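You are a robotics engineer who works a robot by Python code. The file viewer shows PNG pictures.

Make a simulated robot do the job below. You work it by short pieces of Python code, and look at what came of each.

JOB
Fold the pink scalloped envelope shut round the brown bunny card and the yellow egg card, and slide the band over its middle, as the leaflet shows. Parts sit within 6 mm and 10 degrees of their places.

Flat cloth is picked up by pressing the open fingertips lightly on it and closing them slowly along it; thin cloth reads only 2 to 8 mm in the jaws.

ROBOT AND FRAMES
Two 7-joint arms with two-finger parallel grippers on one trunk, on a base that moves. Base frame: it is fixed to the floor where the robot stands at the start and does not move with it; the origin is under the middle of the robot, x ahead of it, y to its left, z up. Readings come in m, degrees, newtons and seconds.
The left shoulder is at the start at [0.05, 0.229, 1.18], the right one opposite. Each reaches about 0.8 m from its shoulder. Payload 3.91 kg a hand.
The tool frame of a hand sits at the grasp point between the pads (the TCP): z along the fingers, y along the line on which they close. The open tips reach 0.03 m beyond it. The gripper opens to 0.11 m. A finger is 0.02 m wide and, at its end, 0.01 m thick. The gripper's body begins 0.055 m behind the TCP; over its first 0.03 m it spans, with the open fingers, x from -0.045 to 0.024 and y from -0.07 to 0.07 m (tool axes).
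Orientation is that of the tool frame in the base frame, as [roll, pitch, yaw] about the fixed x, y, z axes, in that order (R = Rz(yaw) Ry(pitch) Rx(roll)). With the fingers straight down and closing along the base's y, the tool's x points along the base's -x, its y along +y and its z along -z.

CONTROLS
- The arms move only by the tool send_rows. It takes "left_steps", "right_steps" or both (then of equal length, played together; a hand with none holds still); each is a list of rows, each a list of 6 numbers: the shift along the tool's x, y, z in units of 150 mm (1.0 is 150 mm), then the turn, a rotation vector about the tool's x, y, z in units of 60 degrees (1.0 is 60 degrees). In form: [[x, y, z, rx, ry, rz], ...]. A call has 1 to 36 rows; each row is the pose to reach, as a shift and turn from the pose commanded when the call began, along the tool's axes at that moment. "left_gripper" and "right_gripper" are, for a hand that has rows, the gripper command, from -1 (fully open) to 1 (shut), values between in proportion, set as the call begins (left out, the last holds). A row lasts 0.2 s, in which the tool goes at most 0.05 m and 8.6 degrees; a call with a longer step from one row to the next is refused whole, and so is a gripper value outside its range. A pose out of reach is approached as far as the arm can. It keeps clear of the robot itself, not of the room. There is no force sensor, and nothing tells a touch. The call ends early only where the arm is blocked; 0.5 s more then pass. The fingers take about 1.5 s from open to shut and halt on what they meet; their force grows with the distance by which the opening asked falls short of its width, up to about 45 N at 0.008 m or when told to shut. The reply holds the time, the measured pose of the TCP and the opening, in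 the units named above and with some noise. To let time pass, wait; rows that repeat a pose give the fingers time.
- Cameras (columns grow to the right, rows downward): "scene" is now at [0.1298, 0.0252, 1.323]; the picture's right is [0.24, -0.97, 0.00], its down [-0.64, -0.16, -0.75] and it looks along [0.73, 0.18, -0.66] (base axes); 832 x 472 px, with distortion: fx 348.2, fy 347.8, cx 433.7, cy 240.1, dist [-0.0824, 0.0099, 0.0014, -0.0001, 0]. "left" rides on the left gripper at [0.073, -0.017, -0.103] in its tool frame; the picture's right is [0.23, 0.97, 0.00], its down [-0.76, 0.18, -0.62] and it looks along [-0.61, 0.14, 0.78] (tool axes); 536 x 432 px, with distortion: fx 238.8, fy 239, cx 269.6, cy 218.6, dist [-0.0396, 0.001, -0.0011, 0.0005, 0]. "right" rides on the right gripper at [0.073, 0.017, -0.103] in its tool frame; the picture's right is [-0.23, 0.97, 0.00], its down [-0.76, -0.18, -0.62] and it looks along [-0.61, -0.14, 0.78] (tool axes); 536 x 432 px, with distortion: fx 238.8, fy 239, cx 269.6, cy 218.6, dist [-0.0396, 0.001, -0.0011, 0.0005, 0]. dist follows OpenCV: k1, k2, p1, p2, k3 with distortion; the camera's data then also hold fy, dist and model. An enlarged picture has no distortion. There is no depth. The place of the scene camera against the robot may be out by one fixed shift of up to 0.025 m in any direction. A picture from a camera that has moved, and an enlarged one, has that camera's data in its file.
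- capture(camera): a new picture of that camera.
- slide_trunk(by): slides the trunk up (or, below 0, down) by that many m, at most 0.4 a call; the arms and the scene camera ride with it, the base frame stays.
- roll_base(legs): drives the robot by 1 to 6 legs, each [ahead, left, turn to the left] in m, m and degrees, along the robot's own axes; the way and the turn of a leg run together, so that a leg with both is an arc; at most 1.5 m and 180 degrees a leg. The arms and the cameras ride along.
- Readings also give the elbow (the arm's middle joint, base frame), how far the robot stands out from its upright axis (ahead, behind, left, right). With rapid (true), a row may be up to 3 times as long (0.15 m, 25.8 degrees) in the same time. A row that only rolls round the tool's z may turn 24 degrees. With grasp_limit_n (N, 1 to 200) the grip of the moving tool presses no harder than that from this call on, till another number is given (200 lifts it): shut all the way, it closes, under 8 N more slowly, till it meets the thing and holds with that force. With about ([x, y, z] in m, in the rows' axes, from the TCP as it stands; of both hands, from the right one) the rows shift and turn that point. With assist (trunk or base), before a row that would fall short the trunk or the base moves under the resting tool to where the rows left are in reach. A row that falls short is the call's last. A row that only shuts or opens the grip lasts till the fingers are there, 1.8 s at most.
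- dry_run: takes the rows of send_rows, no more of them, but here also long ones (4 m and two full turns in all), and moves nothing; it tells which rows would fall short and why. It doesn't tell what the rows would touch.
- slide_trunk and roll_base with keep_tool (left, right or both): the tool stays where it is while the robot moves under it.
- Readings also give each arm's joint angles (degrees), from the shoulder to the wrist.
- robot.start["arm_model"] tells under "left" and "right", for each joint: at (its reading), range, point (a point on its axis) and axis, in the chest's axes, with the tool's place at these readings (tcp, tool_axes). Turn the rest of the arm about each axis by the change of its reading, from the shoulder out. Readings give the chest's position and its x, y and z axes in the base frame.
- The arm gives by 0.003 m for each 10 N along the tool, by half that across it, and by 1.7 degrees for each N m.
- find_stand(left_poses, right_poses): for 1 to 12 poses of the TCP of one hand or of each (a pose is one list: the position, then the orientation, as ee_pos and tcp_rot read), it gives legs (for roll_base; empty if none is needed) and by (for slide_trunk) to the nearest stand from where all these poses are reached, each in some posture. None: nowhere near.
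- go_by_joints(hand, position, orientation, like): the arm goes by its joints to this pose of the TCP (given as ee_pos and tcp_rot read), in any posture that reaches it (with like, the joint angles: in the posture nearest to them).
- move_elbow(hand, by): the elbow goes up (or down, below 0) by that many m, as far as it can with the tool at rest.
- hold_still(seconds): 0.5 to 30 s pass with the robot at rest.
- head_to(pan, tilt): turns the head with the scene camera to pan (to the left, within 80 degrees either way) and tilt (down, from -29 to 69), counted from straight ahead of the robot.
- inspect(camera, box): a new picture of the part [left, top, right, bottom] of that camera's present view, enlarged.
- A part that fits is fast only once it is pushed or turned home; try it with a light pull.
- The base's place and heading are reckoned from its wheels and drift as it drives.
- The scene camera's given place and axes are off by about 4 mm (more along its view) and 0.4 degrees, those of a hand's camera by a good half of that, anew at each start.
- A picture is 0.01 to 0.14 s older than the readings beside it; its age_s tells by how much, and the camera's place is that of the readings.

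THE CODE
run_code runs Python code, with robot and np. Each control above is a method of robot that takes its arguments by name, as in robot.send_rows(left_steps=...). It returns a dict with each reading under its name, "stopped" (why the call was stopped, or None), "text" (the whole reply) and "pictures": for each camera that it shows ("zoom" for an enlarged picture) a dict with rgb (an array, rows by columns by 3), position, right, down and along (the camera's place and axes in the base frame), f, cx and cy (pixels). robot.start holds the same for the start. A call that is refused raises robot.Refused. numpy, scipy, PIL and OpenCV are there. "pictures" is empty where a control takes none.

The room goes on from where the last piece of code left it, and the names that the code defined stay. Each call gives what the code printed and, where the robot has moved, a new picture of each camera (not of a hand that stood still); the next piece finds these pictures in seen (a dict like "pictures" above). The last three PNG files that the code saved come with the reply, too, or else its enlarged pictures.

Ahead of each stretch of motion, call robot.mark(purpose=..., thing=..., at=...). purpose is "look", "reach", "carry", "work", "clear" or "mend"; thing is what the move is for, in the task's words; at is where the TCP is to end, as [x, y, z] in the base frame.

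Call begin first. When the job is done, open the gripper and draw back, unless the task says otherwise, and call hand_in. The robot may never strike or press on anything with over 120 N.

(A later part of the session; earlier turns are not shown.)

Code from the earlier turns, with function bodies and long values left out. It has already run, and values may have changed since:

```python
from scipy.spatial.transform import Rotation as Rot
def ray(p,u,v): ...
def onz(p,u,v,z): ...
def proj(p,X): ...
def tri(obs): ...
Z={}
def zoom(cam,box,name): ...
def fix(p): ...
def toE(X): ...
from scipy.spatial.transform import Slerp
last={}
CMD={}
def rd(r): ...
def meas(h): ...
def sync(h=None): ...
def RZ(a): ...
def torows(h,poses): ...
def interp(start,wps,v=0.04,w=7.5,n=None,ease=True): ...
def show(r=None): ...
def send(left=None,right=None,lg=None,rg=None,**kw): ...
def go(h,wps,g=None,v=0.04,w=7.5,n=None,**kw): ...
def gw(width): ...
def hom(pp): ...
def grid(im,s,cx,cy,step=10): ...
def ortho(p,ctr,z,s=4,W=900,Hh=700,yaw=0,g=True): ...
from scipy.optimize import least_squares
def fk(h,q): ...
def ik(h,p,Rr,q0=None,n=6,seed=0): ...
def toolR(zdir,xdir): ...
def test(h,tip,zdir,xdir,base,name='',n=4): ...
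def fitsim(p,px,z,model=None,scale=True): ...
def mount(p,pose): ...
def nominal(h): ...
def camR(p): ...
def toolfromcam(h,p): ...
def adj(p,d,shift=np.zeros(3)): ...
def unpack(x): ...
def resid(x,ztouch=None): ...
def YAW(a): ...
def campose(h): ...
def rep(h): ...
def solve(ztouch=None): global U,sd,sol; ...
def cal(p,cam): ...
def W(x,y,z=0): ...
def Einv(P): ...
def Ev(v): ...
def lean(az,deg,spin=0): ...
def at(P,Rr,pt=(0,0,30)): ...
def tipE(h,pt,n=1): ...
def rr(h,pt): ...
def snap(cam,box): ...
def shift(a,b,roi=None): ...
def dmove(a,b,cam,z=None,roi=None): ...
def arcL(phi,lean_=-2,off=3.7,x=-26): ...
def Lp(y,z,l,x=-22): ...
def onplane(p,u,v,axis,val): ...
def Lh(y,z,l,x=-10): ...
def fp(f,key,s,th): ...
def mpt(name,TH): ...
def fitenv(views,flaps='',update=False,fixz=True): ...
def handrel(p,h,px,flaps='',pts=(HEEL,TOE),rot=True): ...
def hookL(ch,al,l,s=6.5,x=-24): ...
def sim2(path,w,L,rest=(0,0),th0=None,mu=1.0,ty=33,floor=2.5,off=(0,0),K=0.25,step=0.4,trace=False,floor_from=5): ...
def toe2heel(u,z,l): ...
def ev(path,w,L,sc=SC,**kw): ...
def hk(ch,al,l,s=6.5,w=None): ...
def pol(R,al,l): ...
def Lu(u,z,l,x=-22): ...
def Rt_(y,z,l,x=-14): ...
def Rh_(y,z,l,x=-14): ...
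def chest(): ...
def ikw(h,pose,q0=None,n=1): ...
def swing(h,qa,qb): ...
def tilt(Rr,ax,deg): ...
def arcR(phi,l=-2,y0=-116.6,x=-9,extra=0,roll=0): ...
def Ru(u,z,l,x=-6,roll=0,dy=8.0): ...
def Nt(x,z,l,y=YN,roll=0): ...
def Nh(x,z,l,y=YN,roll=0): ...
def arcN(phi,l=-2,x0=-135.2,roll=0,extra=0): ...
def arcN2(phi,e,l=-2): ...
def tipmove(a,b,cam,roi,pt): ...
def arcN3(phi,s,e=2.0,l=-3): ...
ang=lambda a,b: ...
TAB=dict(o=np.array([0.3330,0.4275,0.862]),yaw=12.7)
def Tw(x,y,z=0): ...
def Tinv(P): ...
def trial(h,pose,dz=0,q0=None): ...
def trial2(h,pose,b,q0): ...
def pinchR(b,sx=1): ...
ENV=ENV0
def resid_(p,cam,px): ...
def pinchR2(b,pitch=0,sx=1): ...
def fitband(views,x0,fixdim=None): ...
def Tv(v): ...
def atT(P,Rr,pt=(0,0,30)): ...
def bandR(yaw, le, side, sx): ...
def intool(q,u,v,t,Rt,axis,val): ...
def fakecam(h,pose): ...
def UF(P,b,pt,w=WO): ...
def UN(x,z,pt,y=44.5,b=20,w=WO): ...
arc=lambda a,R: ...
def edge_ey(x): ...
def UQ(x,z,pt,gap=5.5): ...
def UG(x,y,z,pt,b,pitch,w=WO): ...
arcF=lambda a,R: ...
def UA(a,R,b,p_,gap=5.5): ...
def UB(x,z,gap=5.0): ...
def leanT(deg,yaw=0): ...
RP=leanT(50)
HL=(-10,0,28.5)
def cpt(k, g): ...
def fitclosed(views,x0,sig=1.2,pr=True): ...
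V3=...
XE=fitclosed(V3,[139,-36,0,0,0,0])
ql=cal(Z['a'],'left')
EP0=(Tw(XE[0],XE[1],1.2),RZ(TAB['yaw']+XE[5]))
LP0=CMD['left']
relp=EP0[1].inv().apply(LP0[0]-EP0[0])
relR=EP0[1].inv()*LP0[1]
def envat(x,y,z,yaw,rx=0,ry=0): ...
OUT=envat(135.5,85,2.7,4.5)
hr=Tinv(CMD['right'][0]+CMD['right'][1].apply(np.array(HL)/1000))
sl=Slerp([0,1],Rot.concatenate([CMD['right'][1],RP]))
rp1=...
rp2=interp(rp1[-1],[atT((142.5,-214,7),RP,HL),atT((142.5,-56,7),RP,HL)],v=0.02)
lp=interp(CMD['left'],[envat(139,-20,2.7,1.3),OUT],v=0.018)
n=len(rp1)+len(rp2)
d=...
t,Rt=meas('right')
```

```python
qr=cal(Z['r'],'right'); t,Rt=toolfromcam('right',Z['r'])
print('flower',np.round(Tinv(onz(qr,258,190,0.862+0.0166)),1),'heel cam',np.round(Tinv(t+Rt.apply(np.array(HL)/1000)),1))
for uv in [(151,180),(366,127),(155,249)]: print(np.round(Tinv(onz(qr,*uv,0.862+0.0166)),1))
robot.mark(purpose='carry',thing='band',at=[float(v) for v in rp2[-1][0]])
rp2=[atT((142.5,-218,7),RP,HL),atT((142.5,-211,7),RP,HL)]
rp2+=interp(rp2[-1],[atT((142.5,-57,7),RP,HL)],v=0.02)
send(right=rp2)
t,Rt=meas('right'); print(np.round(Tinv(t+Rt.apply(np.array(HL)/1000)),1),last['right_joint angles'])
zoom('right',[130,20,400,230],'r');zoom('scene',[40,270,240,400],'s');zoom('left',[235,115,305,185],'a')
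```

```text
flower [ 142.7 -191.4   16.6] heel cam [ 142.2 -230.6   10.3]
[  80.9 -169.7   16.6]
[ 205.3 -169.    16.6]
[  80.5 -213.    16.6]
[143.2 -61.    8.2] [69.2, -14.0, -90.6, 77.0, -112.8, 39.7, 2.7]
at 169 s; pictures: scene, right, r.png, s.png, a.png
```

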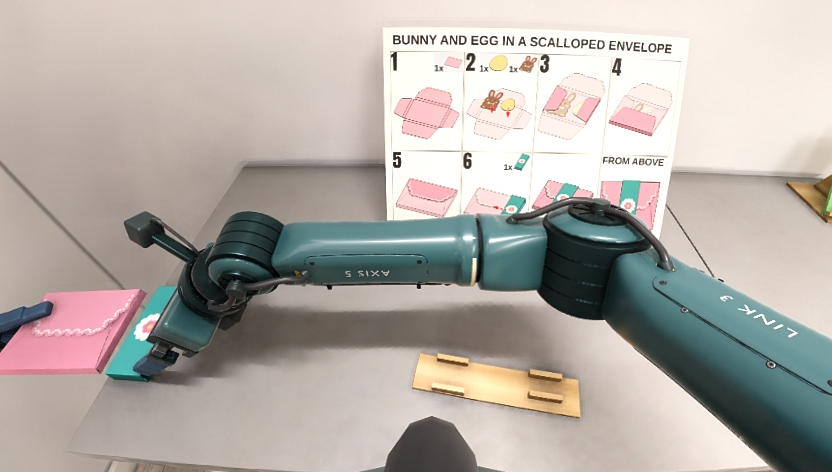

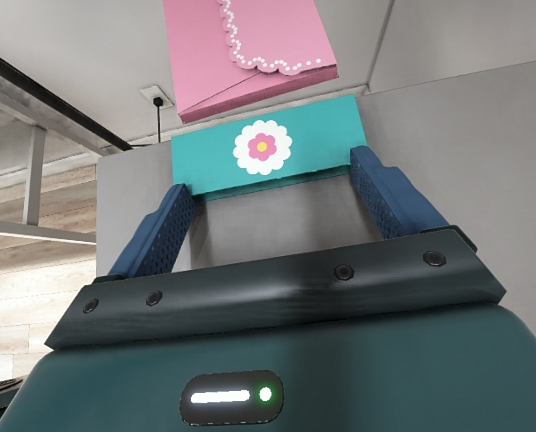

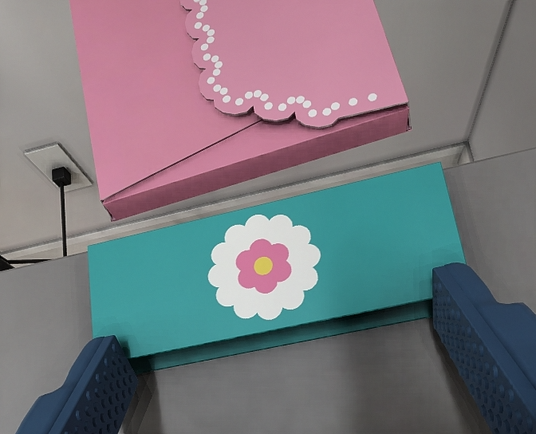

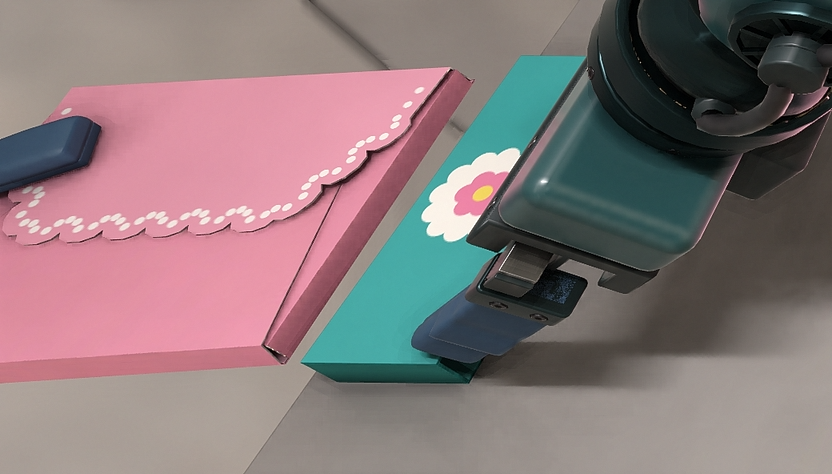

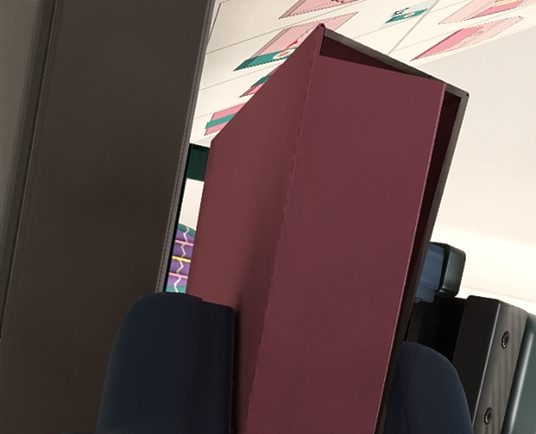

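```python
def fitboth(views,xe,xb,sig=1.2,bd=None,pr=True):
    nv=len(views)
    def f(x):
        Rr=Rot.from_euler('xyz',x[3:6],degrees=True); out=[]; d=x[13:16]
        for j,(p,cam,px) in enumerate(views):
            q=cal(p,cam); q['position']=q['position']+Tv(x[16+3*j:19+3*j])/1000
            X=np.array([Tw(*(Rr.apply(cpt(k,x[6:10]))+x[:3])) if isinstance(k,str) else Tw(*(RZ(x[12]).apply([k[0]*d[0]/2,k[1]*d[1]/2,k[2]*d[2]-0.7])+[x[10],x[11],0])) for k in px]); dist=np.linalg.norm(X-q['position'],axis=1)[:,None]
            out.append(((proj(q,X)-np.array(list(px.values())))*dist/q['f']/0.0003).ravel()); out.append(x[16+3*j:19+3*j]/sig)
        out.append((x[6:10]-[11.5,2,13,2.2])/[.7,1,.7,1]); out.append((d-[125.3,45.7,17.2])/[0.7,0.5,0.4])
        return np.concatenate(out)
    s=least_squares(f,np.r_[xe,11.5,2,13,2.2,xb,125.3,45.7,17.2,np.zeros(3*nv)]); x=s.x
    Rr=Rot.from_euler('xyz',x[3:6],degrees=True)
    print('env',np.round(x[:6],2),'g',np.round(x[6:10],2),'band',np.round(x[10:16],2),'cams',np.round(x[16:],1),'rms',round(float(np.sqrt(np.mean(s.fun**2))),2))
    for k in ('NR','No-','FR','Fo-','NL','FL'): print(k,np.round(RZ(-x[12]).apply(Rr.apply(cpt(k,x[6:10]))+x[:3]-[x[10],x[11],-0.7]),2),end='; ')
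    print(); return x
V=[(Z['r'],'right',{'No-':(101,201.5),'NR':(111.5,221),'Fo-':(407.5,103.5),'FR':(411,128.5),(-1,1,1):(88.5,245.5),(1,1,1):(441,162),(0,0,1):(263,265.5)}),
   (Z['s'],'scene',{'No-':(262,345),'NR':(284,364),'Fo-':(450,68),'FR':(474,80),'Fo+':(71,88),(-1,1,1):(301,363),(-1,1,0):(337,382.5),(-1,-1,0):(468,383),(1,1,1):(521,56),(0,0,1):(483,192)}),
   (Z['a'],'left',{'FL':(321,24),'Fo+':(469,95),'FR':(211,142),(1,1,0):(186,140)})]
XB=fitboth(V,[135,85,2.7,0,0,4.5],[143,-32,0])
zoom('left',[245,125,275,160],'a2'); zoom('right',[160,95,215,150],'r2'); zoom('right',[315,50,370,110],'r3')
```

```text
env [136.72  86.01   3.81   0.07   0.99   4.52] g [11.33  1.78 12.57  2.93] band [142.09 -31.69   0.05 125.46  45.38  17.06] cams [-0.1 -1.  -0.7  2.3  0.9 -1.6 -2.2  0.1  1. ] rms 0.77
NR [-58.84  39.79   5.45]; No- [-56.89  40.13  16.75]; FR [59.78 49.06  3.39]; Fo- [57.06 49.03 16.01]; NL [-70.3  186.34   5.62]; FL [ 48.32 195.61   3.57];
at 169 s; pictures: a2.png, r2.png, r3.png
```

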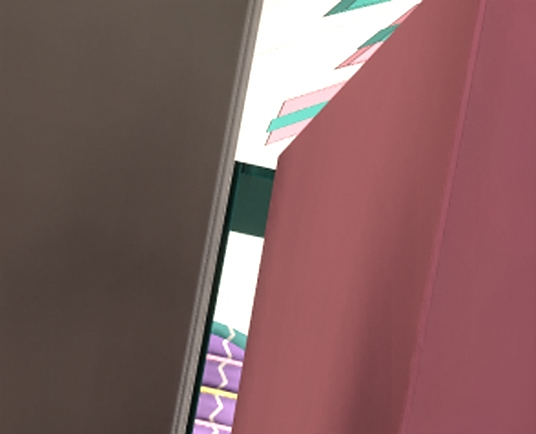

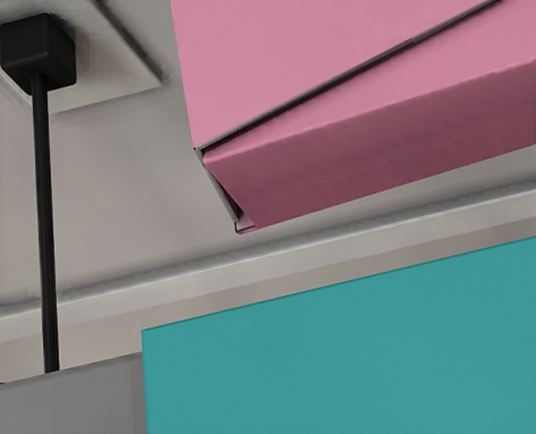

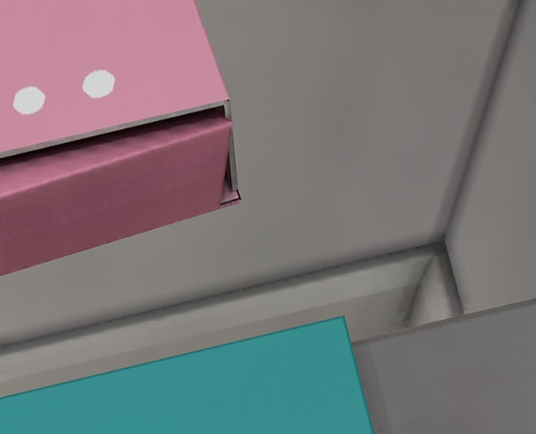

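```python
Re=RZ(TAB['yaw'])*Rot.from_euler('xyz',[XB[3],0.8,XB[5]],degrees=True); Pe=Tw(*XB[:3]); LP0=CMD['left']
relp=Re.inv().apply(LP0[0]-Pe); relR=Re.inv()*LP0[1]
bx,by=XB[10],XB[11]; mouth=by+22.7
def nose(gap,z,yaw,dx=0,rx=0,ry=0):
    """nose centre gap mm before the band's mouth, underside z mm over the table"""
    c=np.array([bx+dx,mouth+gap,z-0.7])-Rot.from_euler('xyz',[rx,ry,yaw],degrees=True).apply([0,-73.5,0]); return envat(*c,yaw,rx,ry)
N1=nose(5.5,2.4,2.5)
robot.mark(purpose='work',thing='band',at=[float(v) for v in nose(-96.2,1.5,0)[0]])
send(left=interp(CMD['left'],[N1],v=0.008,w=1.5))
print(last['left_joint angles'],last['left_grip_width'])
zoom('right',[130,20,400,230],'r');zoom('scene',[40,270,240,400],'s');zoom('left',[235,115,305,185],'a')
```

```text
[48.4, 73.2, -104.7, 40.3, 26.0, 106.7, -44.7] 0.0117
at 170 s; pictures: scene, left, r.png, s.png, a.png
```

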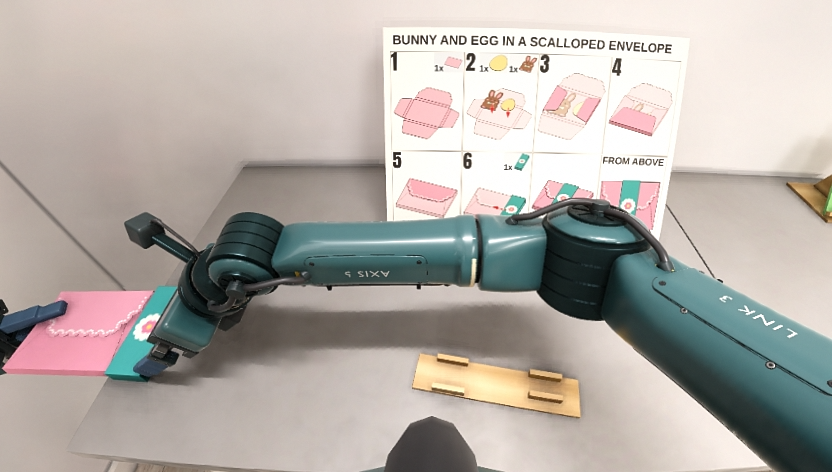

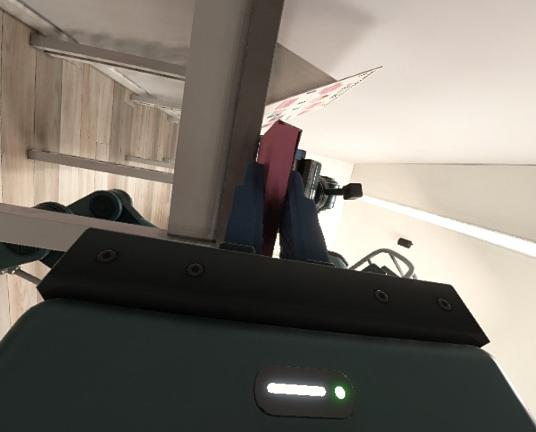

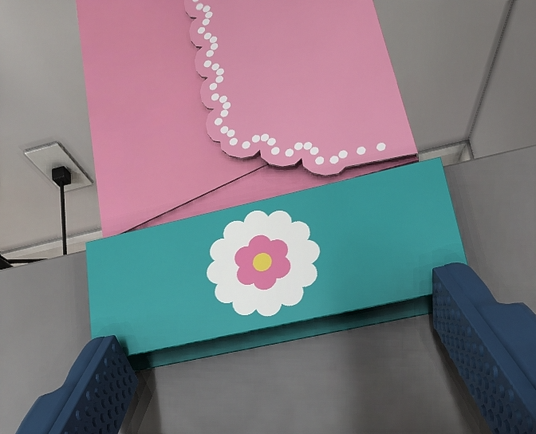

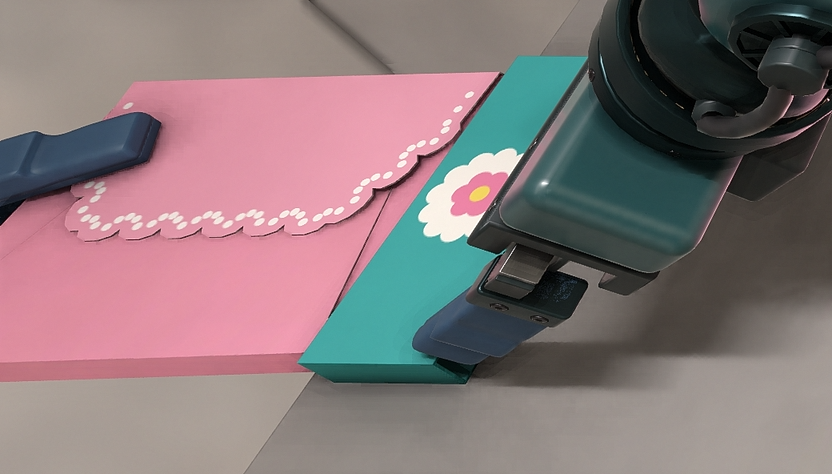

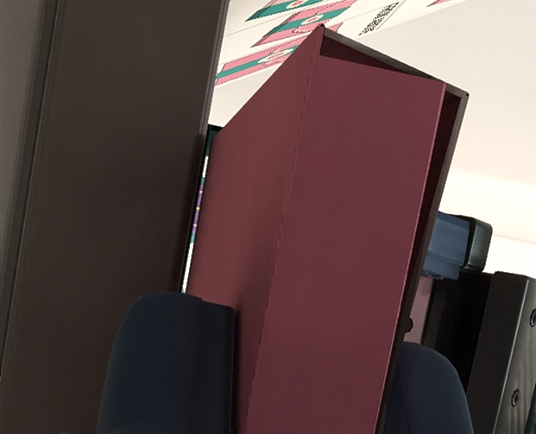

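```python
zoom('left',[248,128,278,168],'a2'); zoom('right',[160,105,215,160],'r2'); zoom('right',[315,70,370,125],'r3')
```

```text
at 170 s; pictures: a2.png, r2.png, r3.png
```

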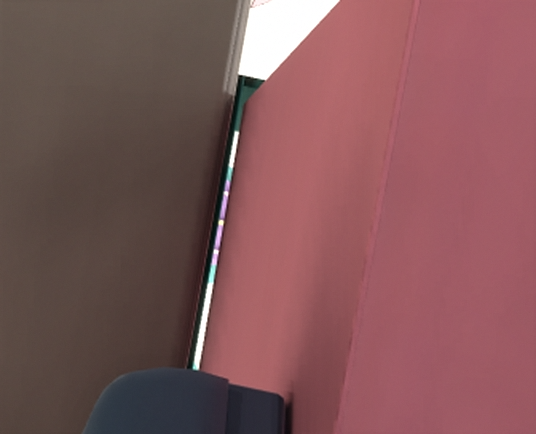

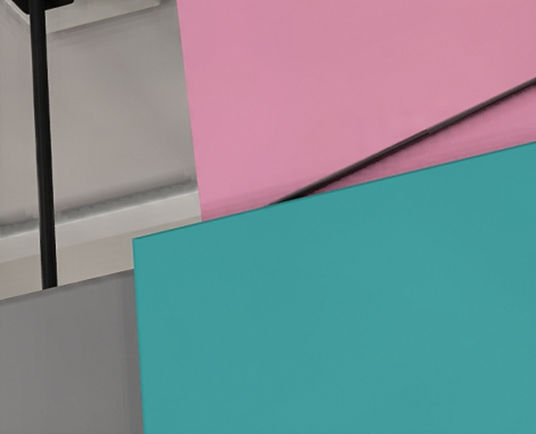

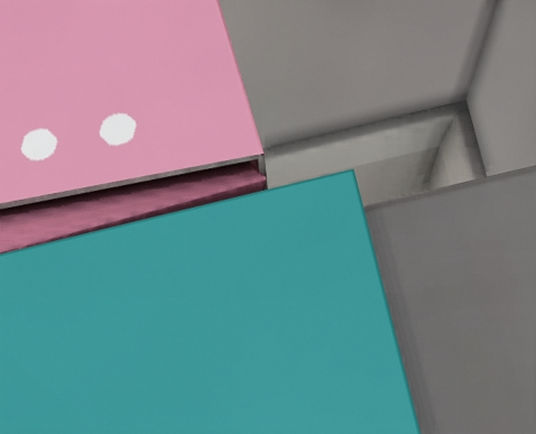

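```python
lp=[nose(3.5,3.3,2.2,0.6),nose(-1,3.3,1.5,0.6),nose(-6,3.3,0.7,0.6),nose(-13,3.2,0,0.6),nose(-22,3.1,0,0.6),nose(-30,3.1,0,0.6)]
send(left=lp[:4])
print(last['left_joint angles'],last['left_grip_width'],np.round((meas('left')[0]-CMD['left'][0])*1000,1))
zoom('right',[130,20,400,230],'r');zoom('scene',[40,270,240,400],'s');zoom('left',[235,115,305,185],'a')
```

```text
[50.4, 73.7, -104.3, 44.4, 22.9, 104.3, -44.9] 0.0117 [3.2 2.9 1.4]
at 171 s; pictures: scene, left, r.png, s.png, a.png
```

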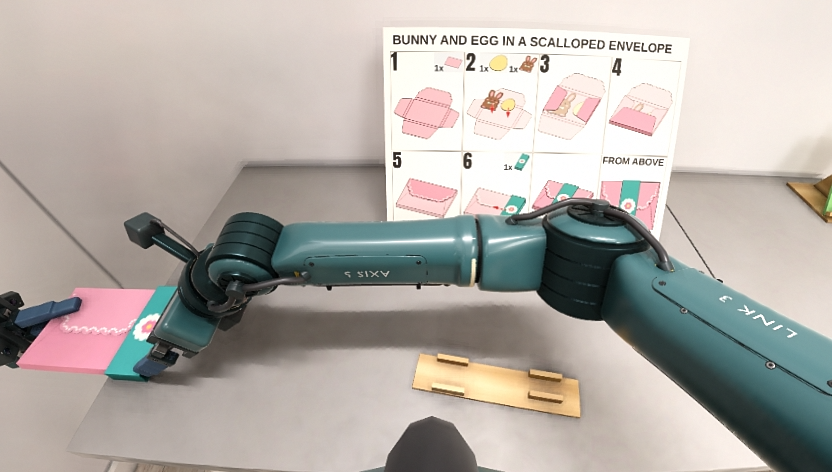

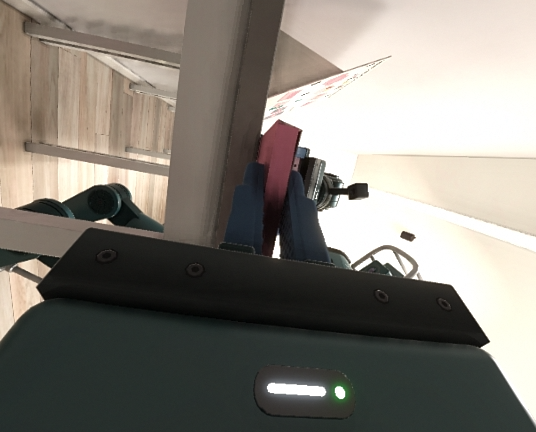

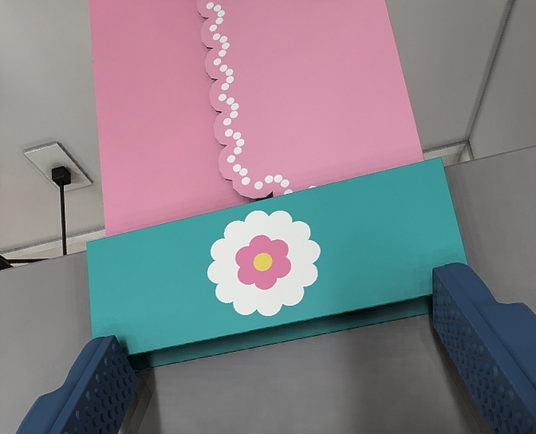

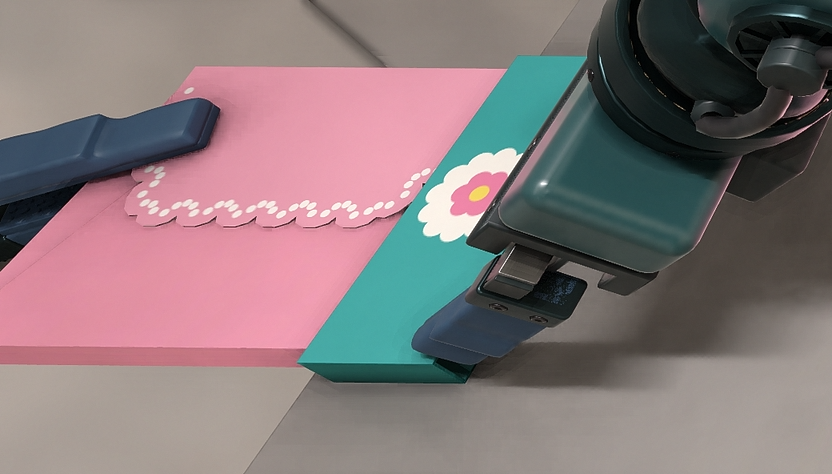

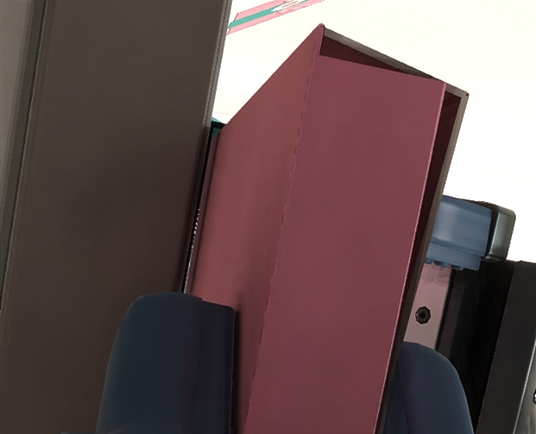

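```python
R55=leanT(53)
rp=[atT((142.5,-61,14),RP,HL),atT((142.5,-56,23),leanT(51.5),HL),atT((142.5,-42,22),R55,HL),atT((142.5,-37,16),R55,HL),atT((142.5,-37,12.8),R55,HL)]
lp=[CMD['left']]*4+[nose(-g,3.1,0,0.6) for g in (18,27,38,49,60,71,82,90)]
send(left=lp,right=rp)
print(last['left_joint angles'],last['left_grip_width'],np.round((meas('left')[0]-CMD['left'][0])*1000,1),np.round((meas('right')[0]-CMD['right'][0])*1000,1),last['right_joint angles'])
zoom('right',[100,20,440,280],'r');zoom('scene',[40,270,240,400],'s');zoom('left',[235,115,305,185],'a')
```

```text
[51.7, 81.7, -102.1, 70.9, 19.3, 86.2, -49.6] 0.0117 [-0.3  0.6  0.8] [ 1.  -4.7  3.5] [68.1, -16.5, -89.8, 73.4, -112.5, 36.7, 0.7]
at 174 s; pictures: scene, right, left, r.png, s.png, a.png
```

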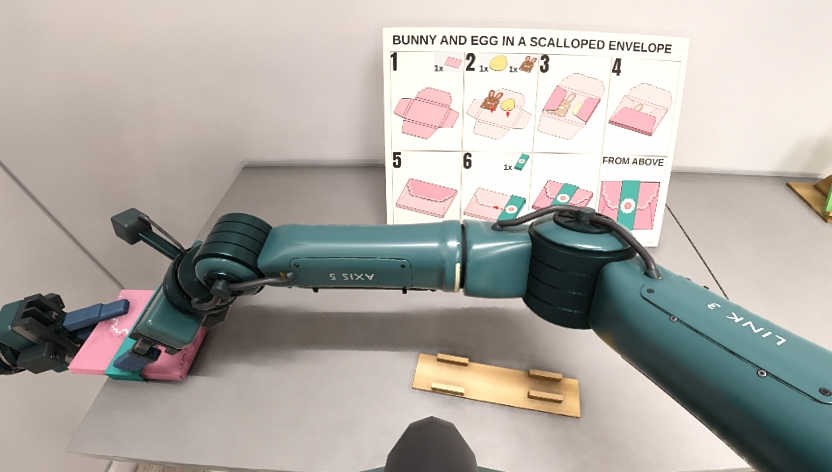

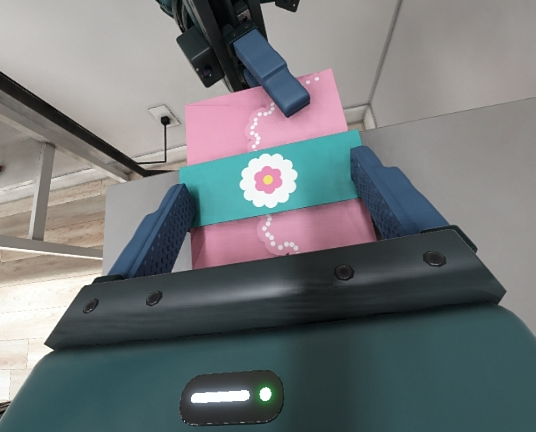

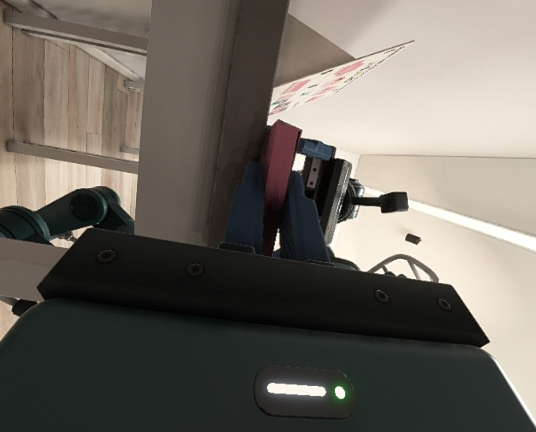

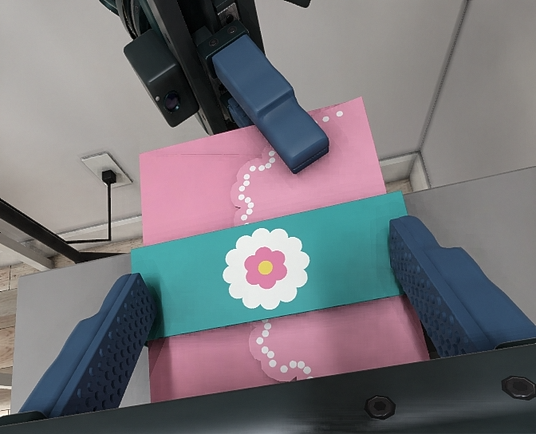

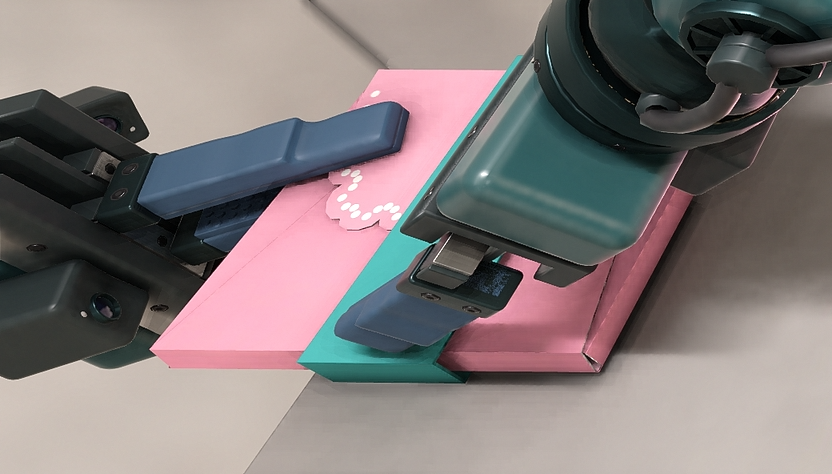

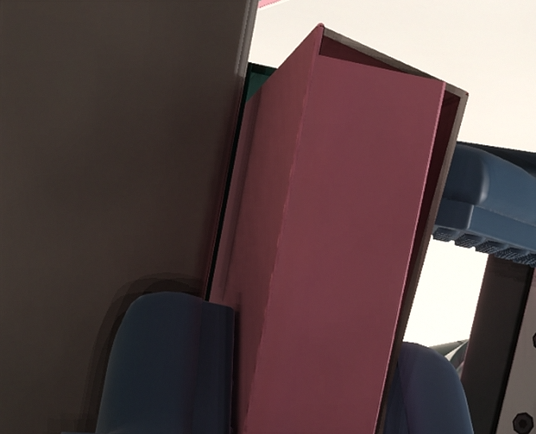

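```python
V=[(Z['r'],'right',{'No+':(139,154),'Fo+':(362,96),(-1,1,1):(131,251),(1,1,1):(401,191),(0,0,1):(265,267)}),
   (Z['s'],'scene',{'NL':(169,368),'No+':(150,349),'No-':(582,352),'NR':(601,373),'Fo+':(379,69),(-1,1,1):(298,362),(-1,1,0):(333,382),(-1,-1,0):(466,383),(1,1,1):(519,56)}),
   (Z['a'],'left',{'FL':(321,24),'Fo+':(469,95),(1,1,0):(247,63)})]
XC_=fitboth(V,[142,-25,2,0,0,0],[143,-31,0])
print('offset',XC_[1]-XC_[11])
print('lower tip corner',np.round(Tinv(meas('left')[0]+meas('left')[1].apply([-.01,-.006,.0285])),1))
```

```text
env [142.3  -24.87   0.85   0.71   0.9    0.29] g [11.24  2.05 12.58  1.8 ] band [142.29 -30.83  -0.01 125.37  45.65  16.88] cams [-1.4 -0.4 -1.5  2.6  0.8 -1.5 -1.2 -0.4  0.3] rms 1.17
NR [-59.11 -67.85   1.57]; No- [-56.88 -67.78  12.78]; FR [ 59.88 -67.22  -0.3 ]; Fo- [ 58.27 -67.18  12.31]; NL [-59.86  79.13   3.4 ]; FL [59.12 79.77  1.53]; 
offset 5.959138073968806
lower tip corner [160.4  16.2  -0.5]
at 174 s; pictures: none, as the robot has not moved
```

```python
send(left=[nose(-94,2.9,0,0.6),nose(-96.0,2.8,0,0.6)])
zoom('right',[100,20,440,280],'r0')
robot.mark(purpose='clear',thing='pink scalloped envelope',at=[float(v) for v in CMD['left'][0]+Tv([-0.02,0.05,0])])
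send(left=[CMD['left']],lg=gw(0.030),grasp_limit_n=30)
print(last['left_grip_width'])
zoom('right',[100,20,440,280],'r');zoom('scene',[40,270,240,400],'s');zoom('left',[215,100,325,260],'a')
```

```text
0.0302
at 175 s; pictures: scene, left, r.png, s.png, a.png
```

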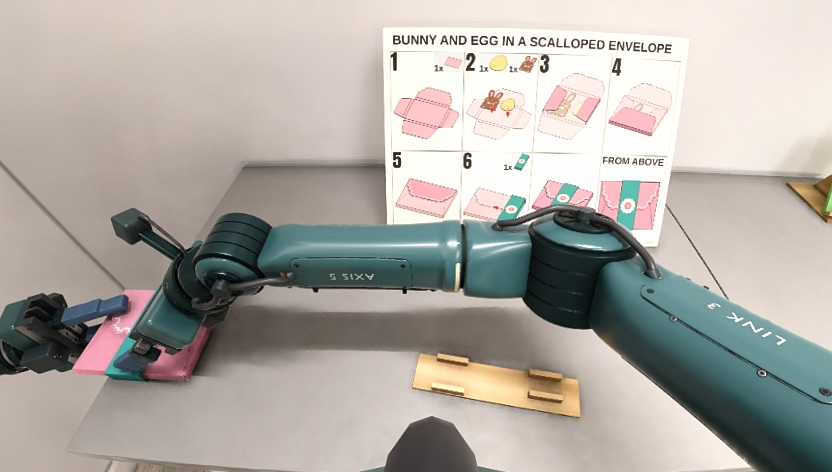

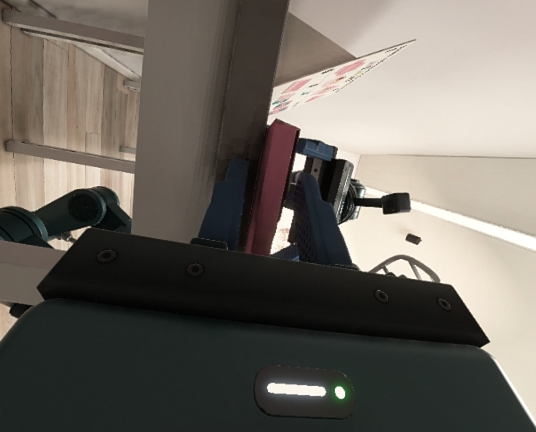

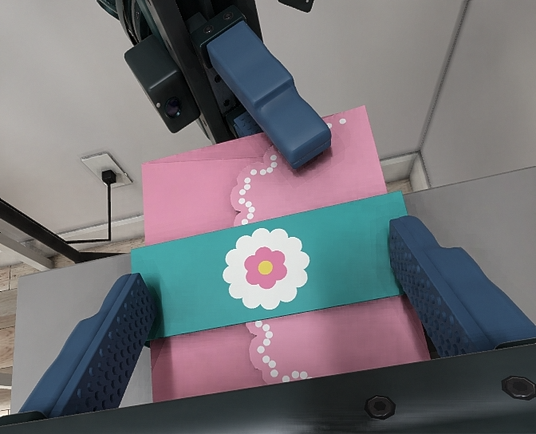

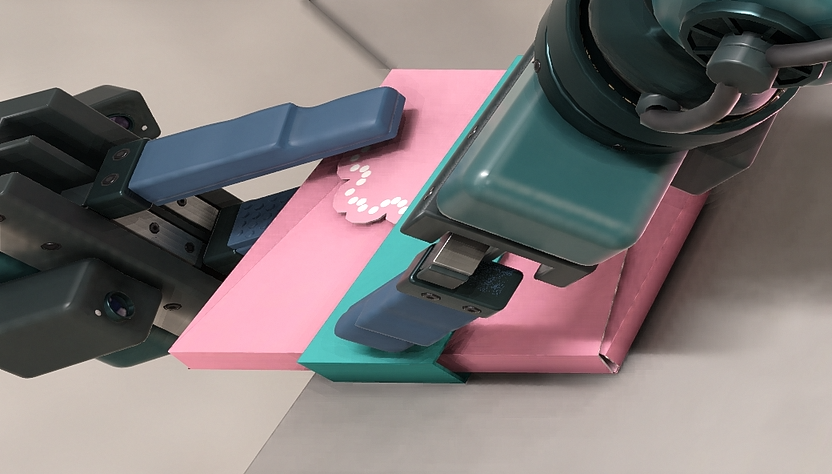

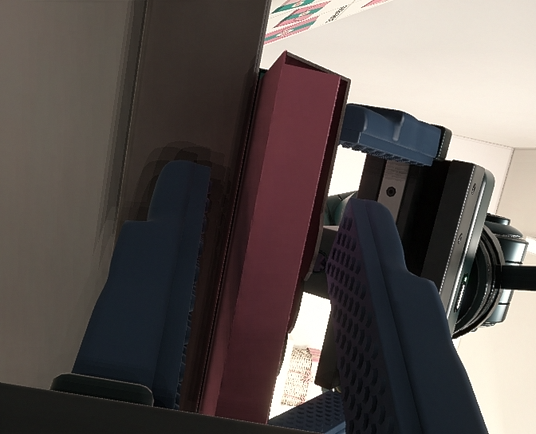

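```python
V=[(Z['r'],'right',{'No+':(142,164),'Fo+':(365,105),(-1,1,1):(131,251),(1,1,1):(401,191),(0,0,1):(265,267)}),
   (Z['s'],'scene',{'NL':(189,369),'No+':(169,352),'No-':(598,354),'NR':(617,374),'Fo+':(391,69),(-1,1,1):(298,362),(-1,1,0):(333,382),(-1,-1,0):(466,383),(1,1,1):(519,56)})]
XC_=fitboth(V,[142,-31,1,0,0,0],[143,-31,0]); print('offset',XC_[1]-XC_[11])
ENV.update(o=Tw(XC_[0],XC_[1]),yaw=TAB['yaw']+XC_[5])
WP=0.030; OL=np.array([1.5,0,1.5])
RPu=pinchR2(14,12)
def LOW(x,y,z): return at(np.array([x,y,z])-OL,RPu,(-10,-WP*500-4,28.5))   # leading corner of the lower finger
L0=CMD['left']
wl=[(L0[0]-L0[1].apply([0,0,0.046]),L0[1]),LOW(-3,84,5.8),LOW(-3,77,5.8)]
lp=interp(L0,wl,v=0.022,w=6)
for a in lp: print(np.round(Einv(a[0]+a[1].apply([-.01,-.015,.0285])),1),np.round(Einv(a[0]+a[1].apply([-.01,.015,.0285])),1))
push=interp(lp[-1],[LOW(-3,18,5.8)],v=0.014)
a=push[-1]
for pt in [(-10,-25,28.5),(-10,-30,6),(-12,-32,-20),(-12,-32,-55),(-24,-70,-55),(-45,-17,-58)]: print(pt,np.round(Tinv(a[0]+a[1].apply(np.array(pt)/1000)),1))
rp=[CMD['right']]*2+interp(CMD['right'],[atT((142.5,-42,34),R55,HL),atT((142,-130,70),RP,HL),atT((140,-285,85),RP,HL)],v=0.04)
d=robot.dry_run(left_steps=torows('left',lp+push)); print(d['text'][:300]); print(len(lp),len(rp))
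```

```text
env [142.48 -27.99  -1.57   0.78   0.36   0.43] g [11.36  1.75 13.06  0.92] band [141.98 -30.28   0.02 125.85  45.78  16.89] cams [-1.6 -0.1 -0.8  1.6  0.1 -0.3] rms 1.1
NR [-58.48 -71.63  -1.5 ]; No- [-56.66 -71.57   9.85]; FR [ 60.52 -70.78  -2.25]; Fo- [ 59.68 -70.76  10.82]; NL [-59.52  75.35   0.5 ]; FL [59.47 76.21 -0.25]; 
offset 2.286843941907591
[ 13.8  48.4 -10.6] [13.4 48.4 19.4]
[  5.4  68.4 -10.7] [ 5.  68.5 19.3]
[-0.2 80.2 -7.7] [-0.3 79.2 22.3]
[-2.2 81.4 -0.3] [-1.4 78.1 29.5]
[-4.1 83.   7.2] [-2.6 77.2 36.6]
[-4.3 76.2  8.2] [-2.8 70.1 37.6]
(-10, -25, 28.5) [137.5  -8.8  -1.6]
(-10, -30, 6) [131.8  13.5  -1.8]
(-12, -32, -20) [123.4  38.    1.7]
(-12, -32, -55) [114.9  71.2   8.9]
(-24, -70, -55) [101.3  75.9 -28.2]
(-45, -17, -58) [83.  62.8 24.2]
every row is in reach
6 10
at 175 s; pictures: scene
```

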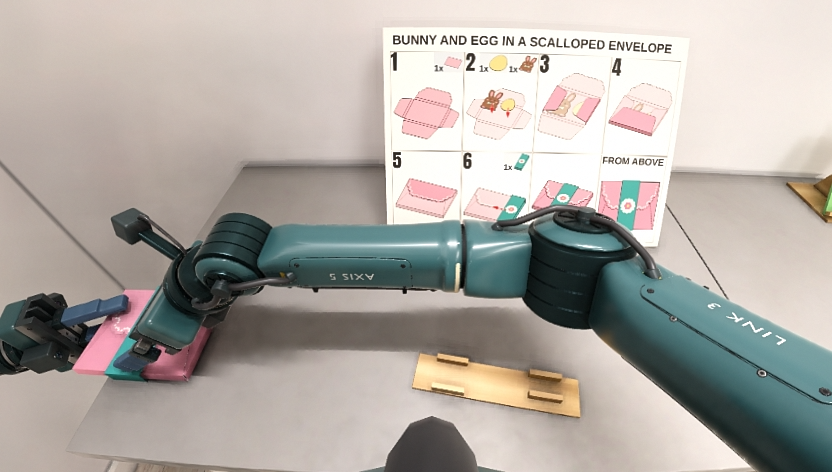

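```python
ENV['o']=Tw(142.3,-30.0)
RPu=pinchR2(18,2)
wl=[(L0[0]-L0[1].apply([0,0,0.050]),L0[1]),LOW(-2,85,8),LOW(-1,77,8)]
lp=interp(L0,wl,v=0.022,w=6)
for a in lp: print(np.round(Einv(a[0]+a[1].apply([-.01,-.015,.0285])),1))
robot.mark(purpose='reach',thing='pink scalloped envelope',at=[float(v) for v in lp[-1][0]])
send(left=lp,right=rp)
rr('left',(-10,-15,28.5))
zoom('scene',[40,270,240,400],'s');zoom('left',[170,40,350,260],'a')
```

```text
[ 14.4  49.6 -10.6]
[  6.5  68.1 -10.7]
[-0.9 85.4 -9.6]
[-3.3 84.9  9.6]
[-2.5 76.9 10.5]
left tip read [ 0.4 79.4 11.6] cam [-0.6 78.1 11.9] cmd [-2.5 76.9 10.5] roterr(E) [-0.29 -0.09  0.17] w 0.0302 [56.3, 83.6, -104.0, 65.6, 13.5, 94.2, -44.5]
at 178 s; pictures: scene, right, left, s.png, a.png
```

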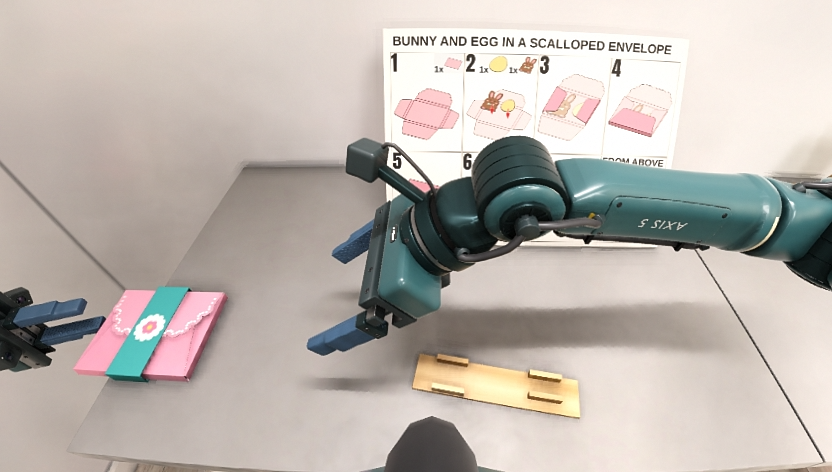

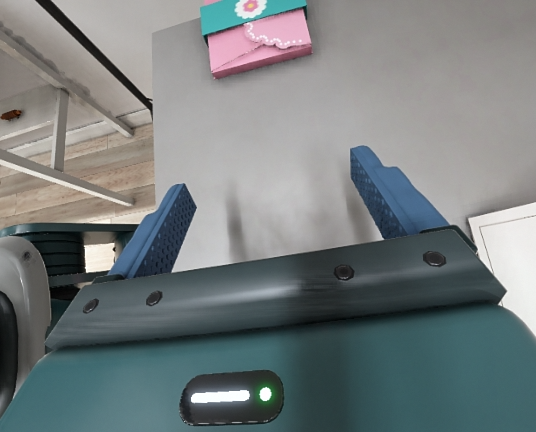

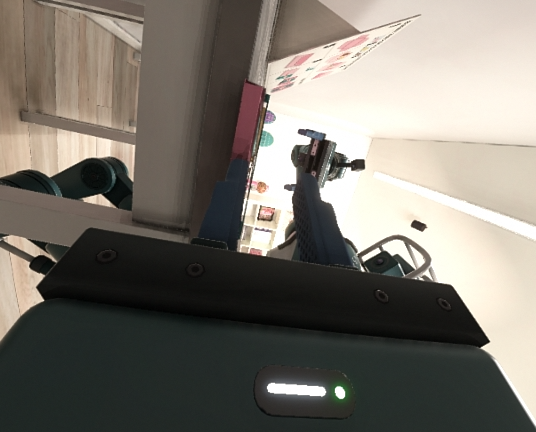

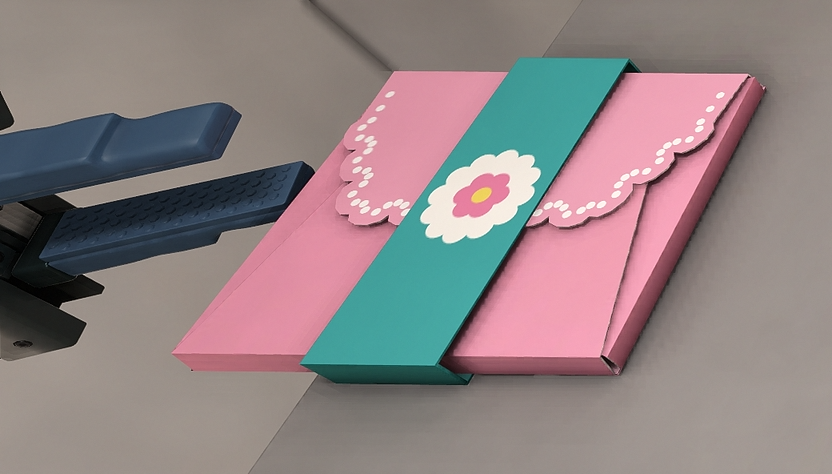

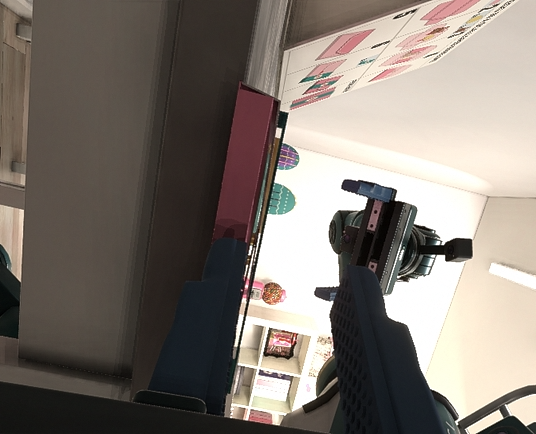

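```python
def offs(p,px,cam='scene'):
    q=cal(p,cam); H={'NL':0.1,'NR':0.1,'FR':0.1,'No+':11.6,'No-':11.6,'Fo+':13.0,'Fo-':13.0}
    P={k:Tinv(onz(q,*uv,0.862+(H[k] if isinstance(k,str) else k[2]*17.1-0.7)/1000)) for k,uv in px.items()}
    e=np.mean([P[k] for k in('No+','No-','Fo+','Fo-')],0); b=np.mean([P[k] for k in P if not isinstance(k,str) and k[2]==1 and k[0]!=0],0)
    u=(P['No+']+P['Fo+']-P['No-']-P['Fo-'])/2; v=(P[(1,1,1)]+P[(1,-1,1)]-P[(-1,1,1)]-P[(-1,-1,1)])/2
    ye=np.degrees(np.arctan2(-u[0],u[1])); yb=np.degrees(np.arctan2(v[1],v[0]))
    print('env',np.round(e,1),'yaw',round(ye,1),'len',round(np.linalg.norm(u),1),'band',np.round(b,1),'yaw',round(yb,1),'band-env',np.round(RZ(-ye).apply(b-e)[:2],1))
offs(Z['s'],{'No+':(172,353),'No-':(600,356),'Fo+':(393,70),'Fo-':(749,73.5),(-1,1,1):(300,363.5),(-1,-1,1):(439,365.5),(1,1,1):(520,57.5),(1,-1,1):(631,59)})
robot.mark(purpose='carry',thing='pink scalloped envelope',at=[float(v) for v in LOW(-1,18,8)[0]])
send(left=[LOW(-1,y,8) for y in (73,68,60,53)])
zoom('scene',[40,270,240,400],'s')
```

```text
env [141.  -29.2  12.3] yaw 0.1 len 147.7 band [140.6 -30.6  16.4] yaw 0.1 band-env [-0.4 -1.4]
at 179 s; pictures: scene, left, s.png
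```

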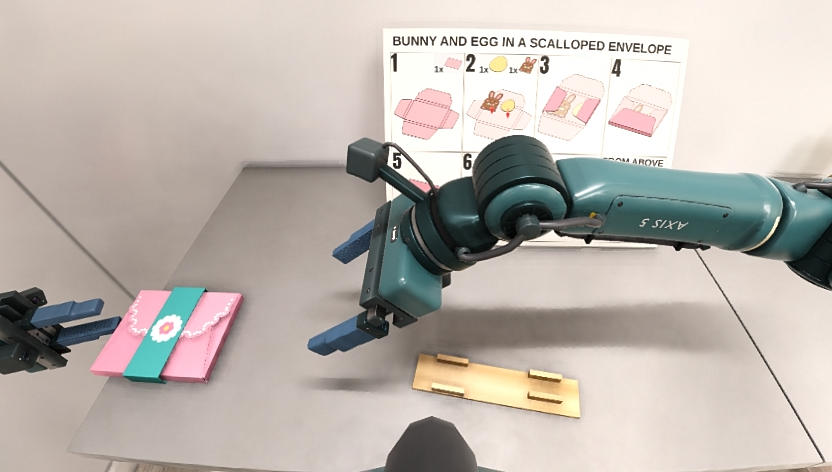

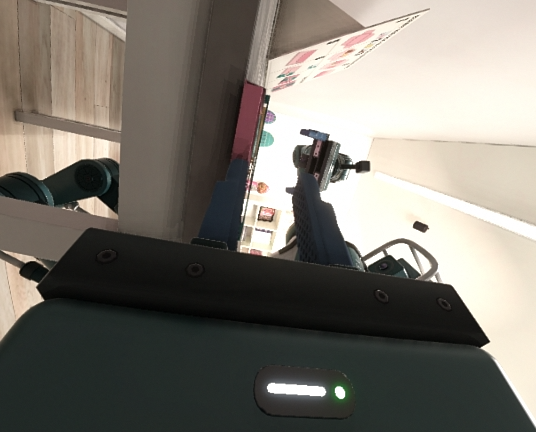

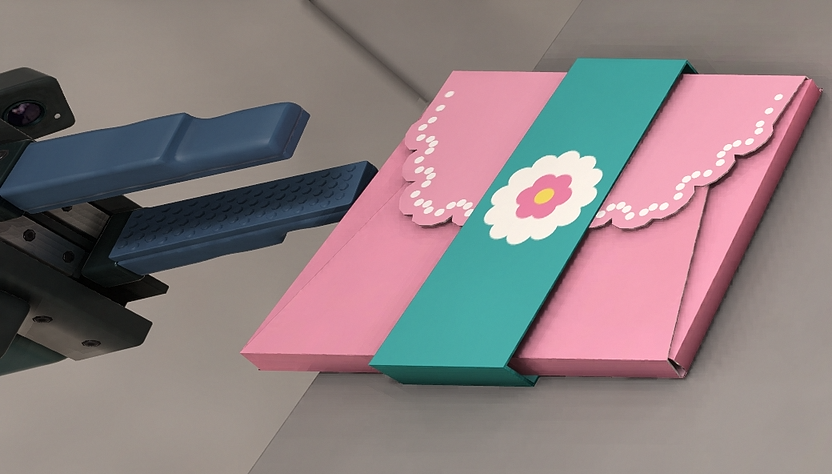

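```python
offs(Z['s'],{'No+':(240,353),'No-':(667,359.5),'Fo+':(454,70.5),'Fo-':(805,76),(-1,1,1):(369,365),(-1,-1,1):(506,367),(1,1,1):(577,58),(1,-1,1):(688,60)})
send(left=[LOW(-1,y,8.3) for y in (47,38,28,20,17)])
rr('left',(-10,-15,28.5))
back=(CMD['left'][0]+Tv([-0.035,0.085,0.075]),pinchR2(20,14))
robot.mark(purpose='clear',thing='pink scalloped envelope',at=[float(v) for v in back[0]])
b1=(CMD['left'][0]+Tv([-0.006,0.025,0.006]),CMD['left'][1]); b2=(CMD['left'][0]+Tv([-0.015,0.052,0.025]),pinchR2(18.5,5))
send(left=[b1,b2])
send(left=interp(CMD['left'],[back],v=0.025),right=[CMD['right']],lg=-1,rg=-1)
print(last['stopped'],last['left_grip_width'],last['right_grip_width'])
zoom('scene',[90,270,290,400],'s'); zoom('right',[170,0,350,150],'r'); zoom('left',[60,20,300,260],'a')
```

```text
env [140.6 -53.1  12.3] yaw -0.4 len 146.9 band [140.4 -53.9  16.4] yaw -0.2 band-env [-0.2 -0.9]
left tip read [-1.7 17.7 12.5] cam [-1.7 16.9 12. ] cmd [-2.5 16.9 10.8] roterr(E) [-0.32  0.    0.07] w 0.0302 [56.0, 87.2, -102.3, 81.8, 12.4, 81.7, -46.2]
None 0.1101 0.1101
at 182 s; pictures: scene, right, left, s.png, r.png, a.png
```

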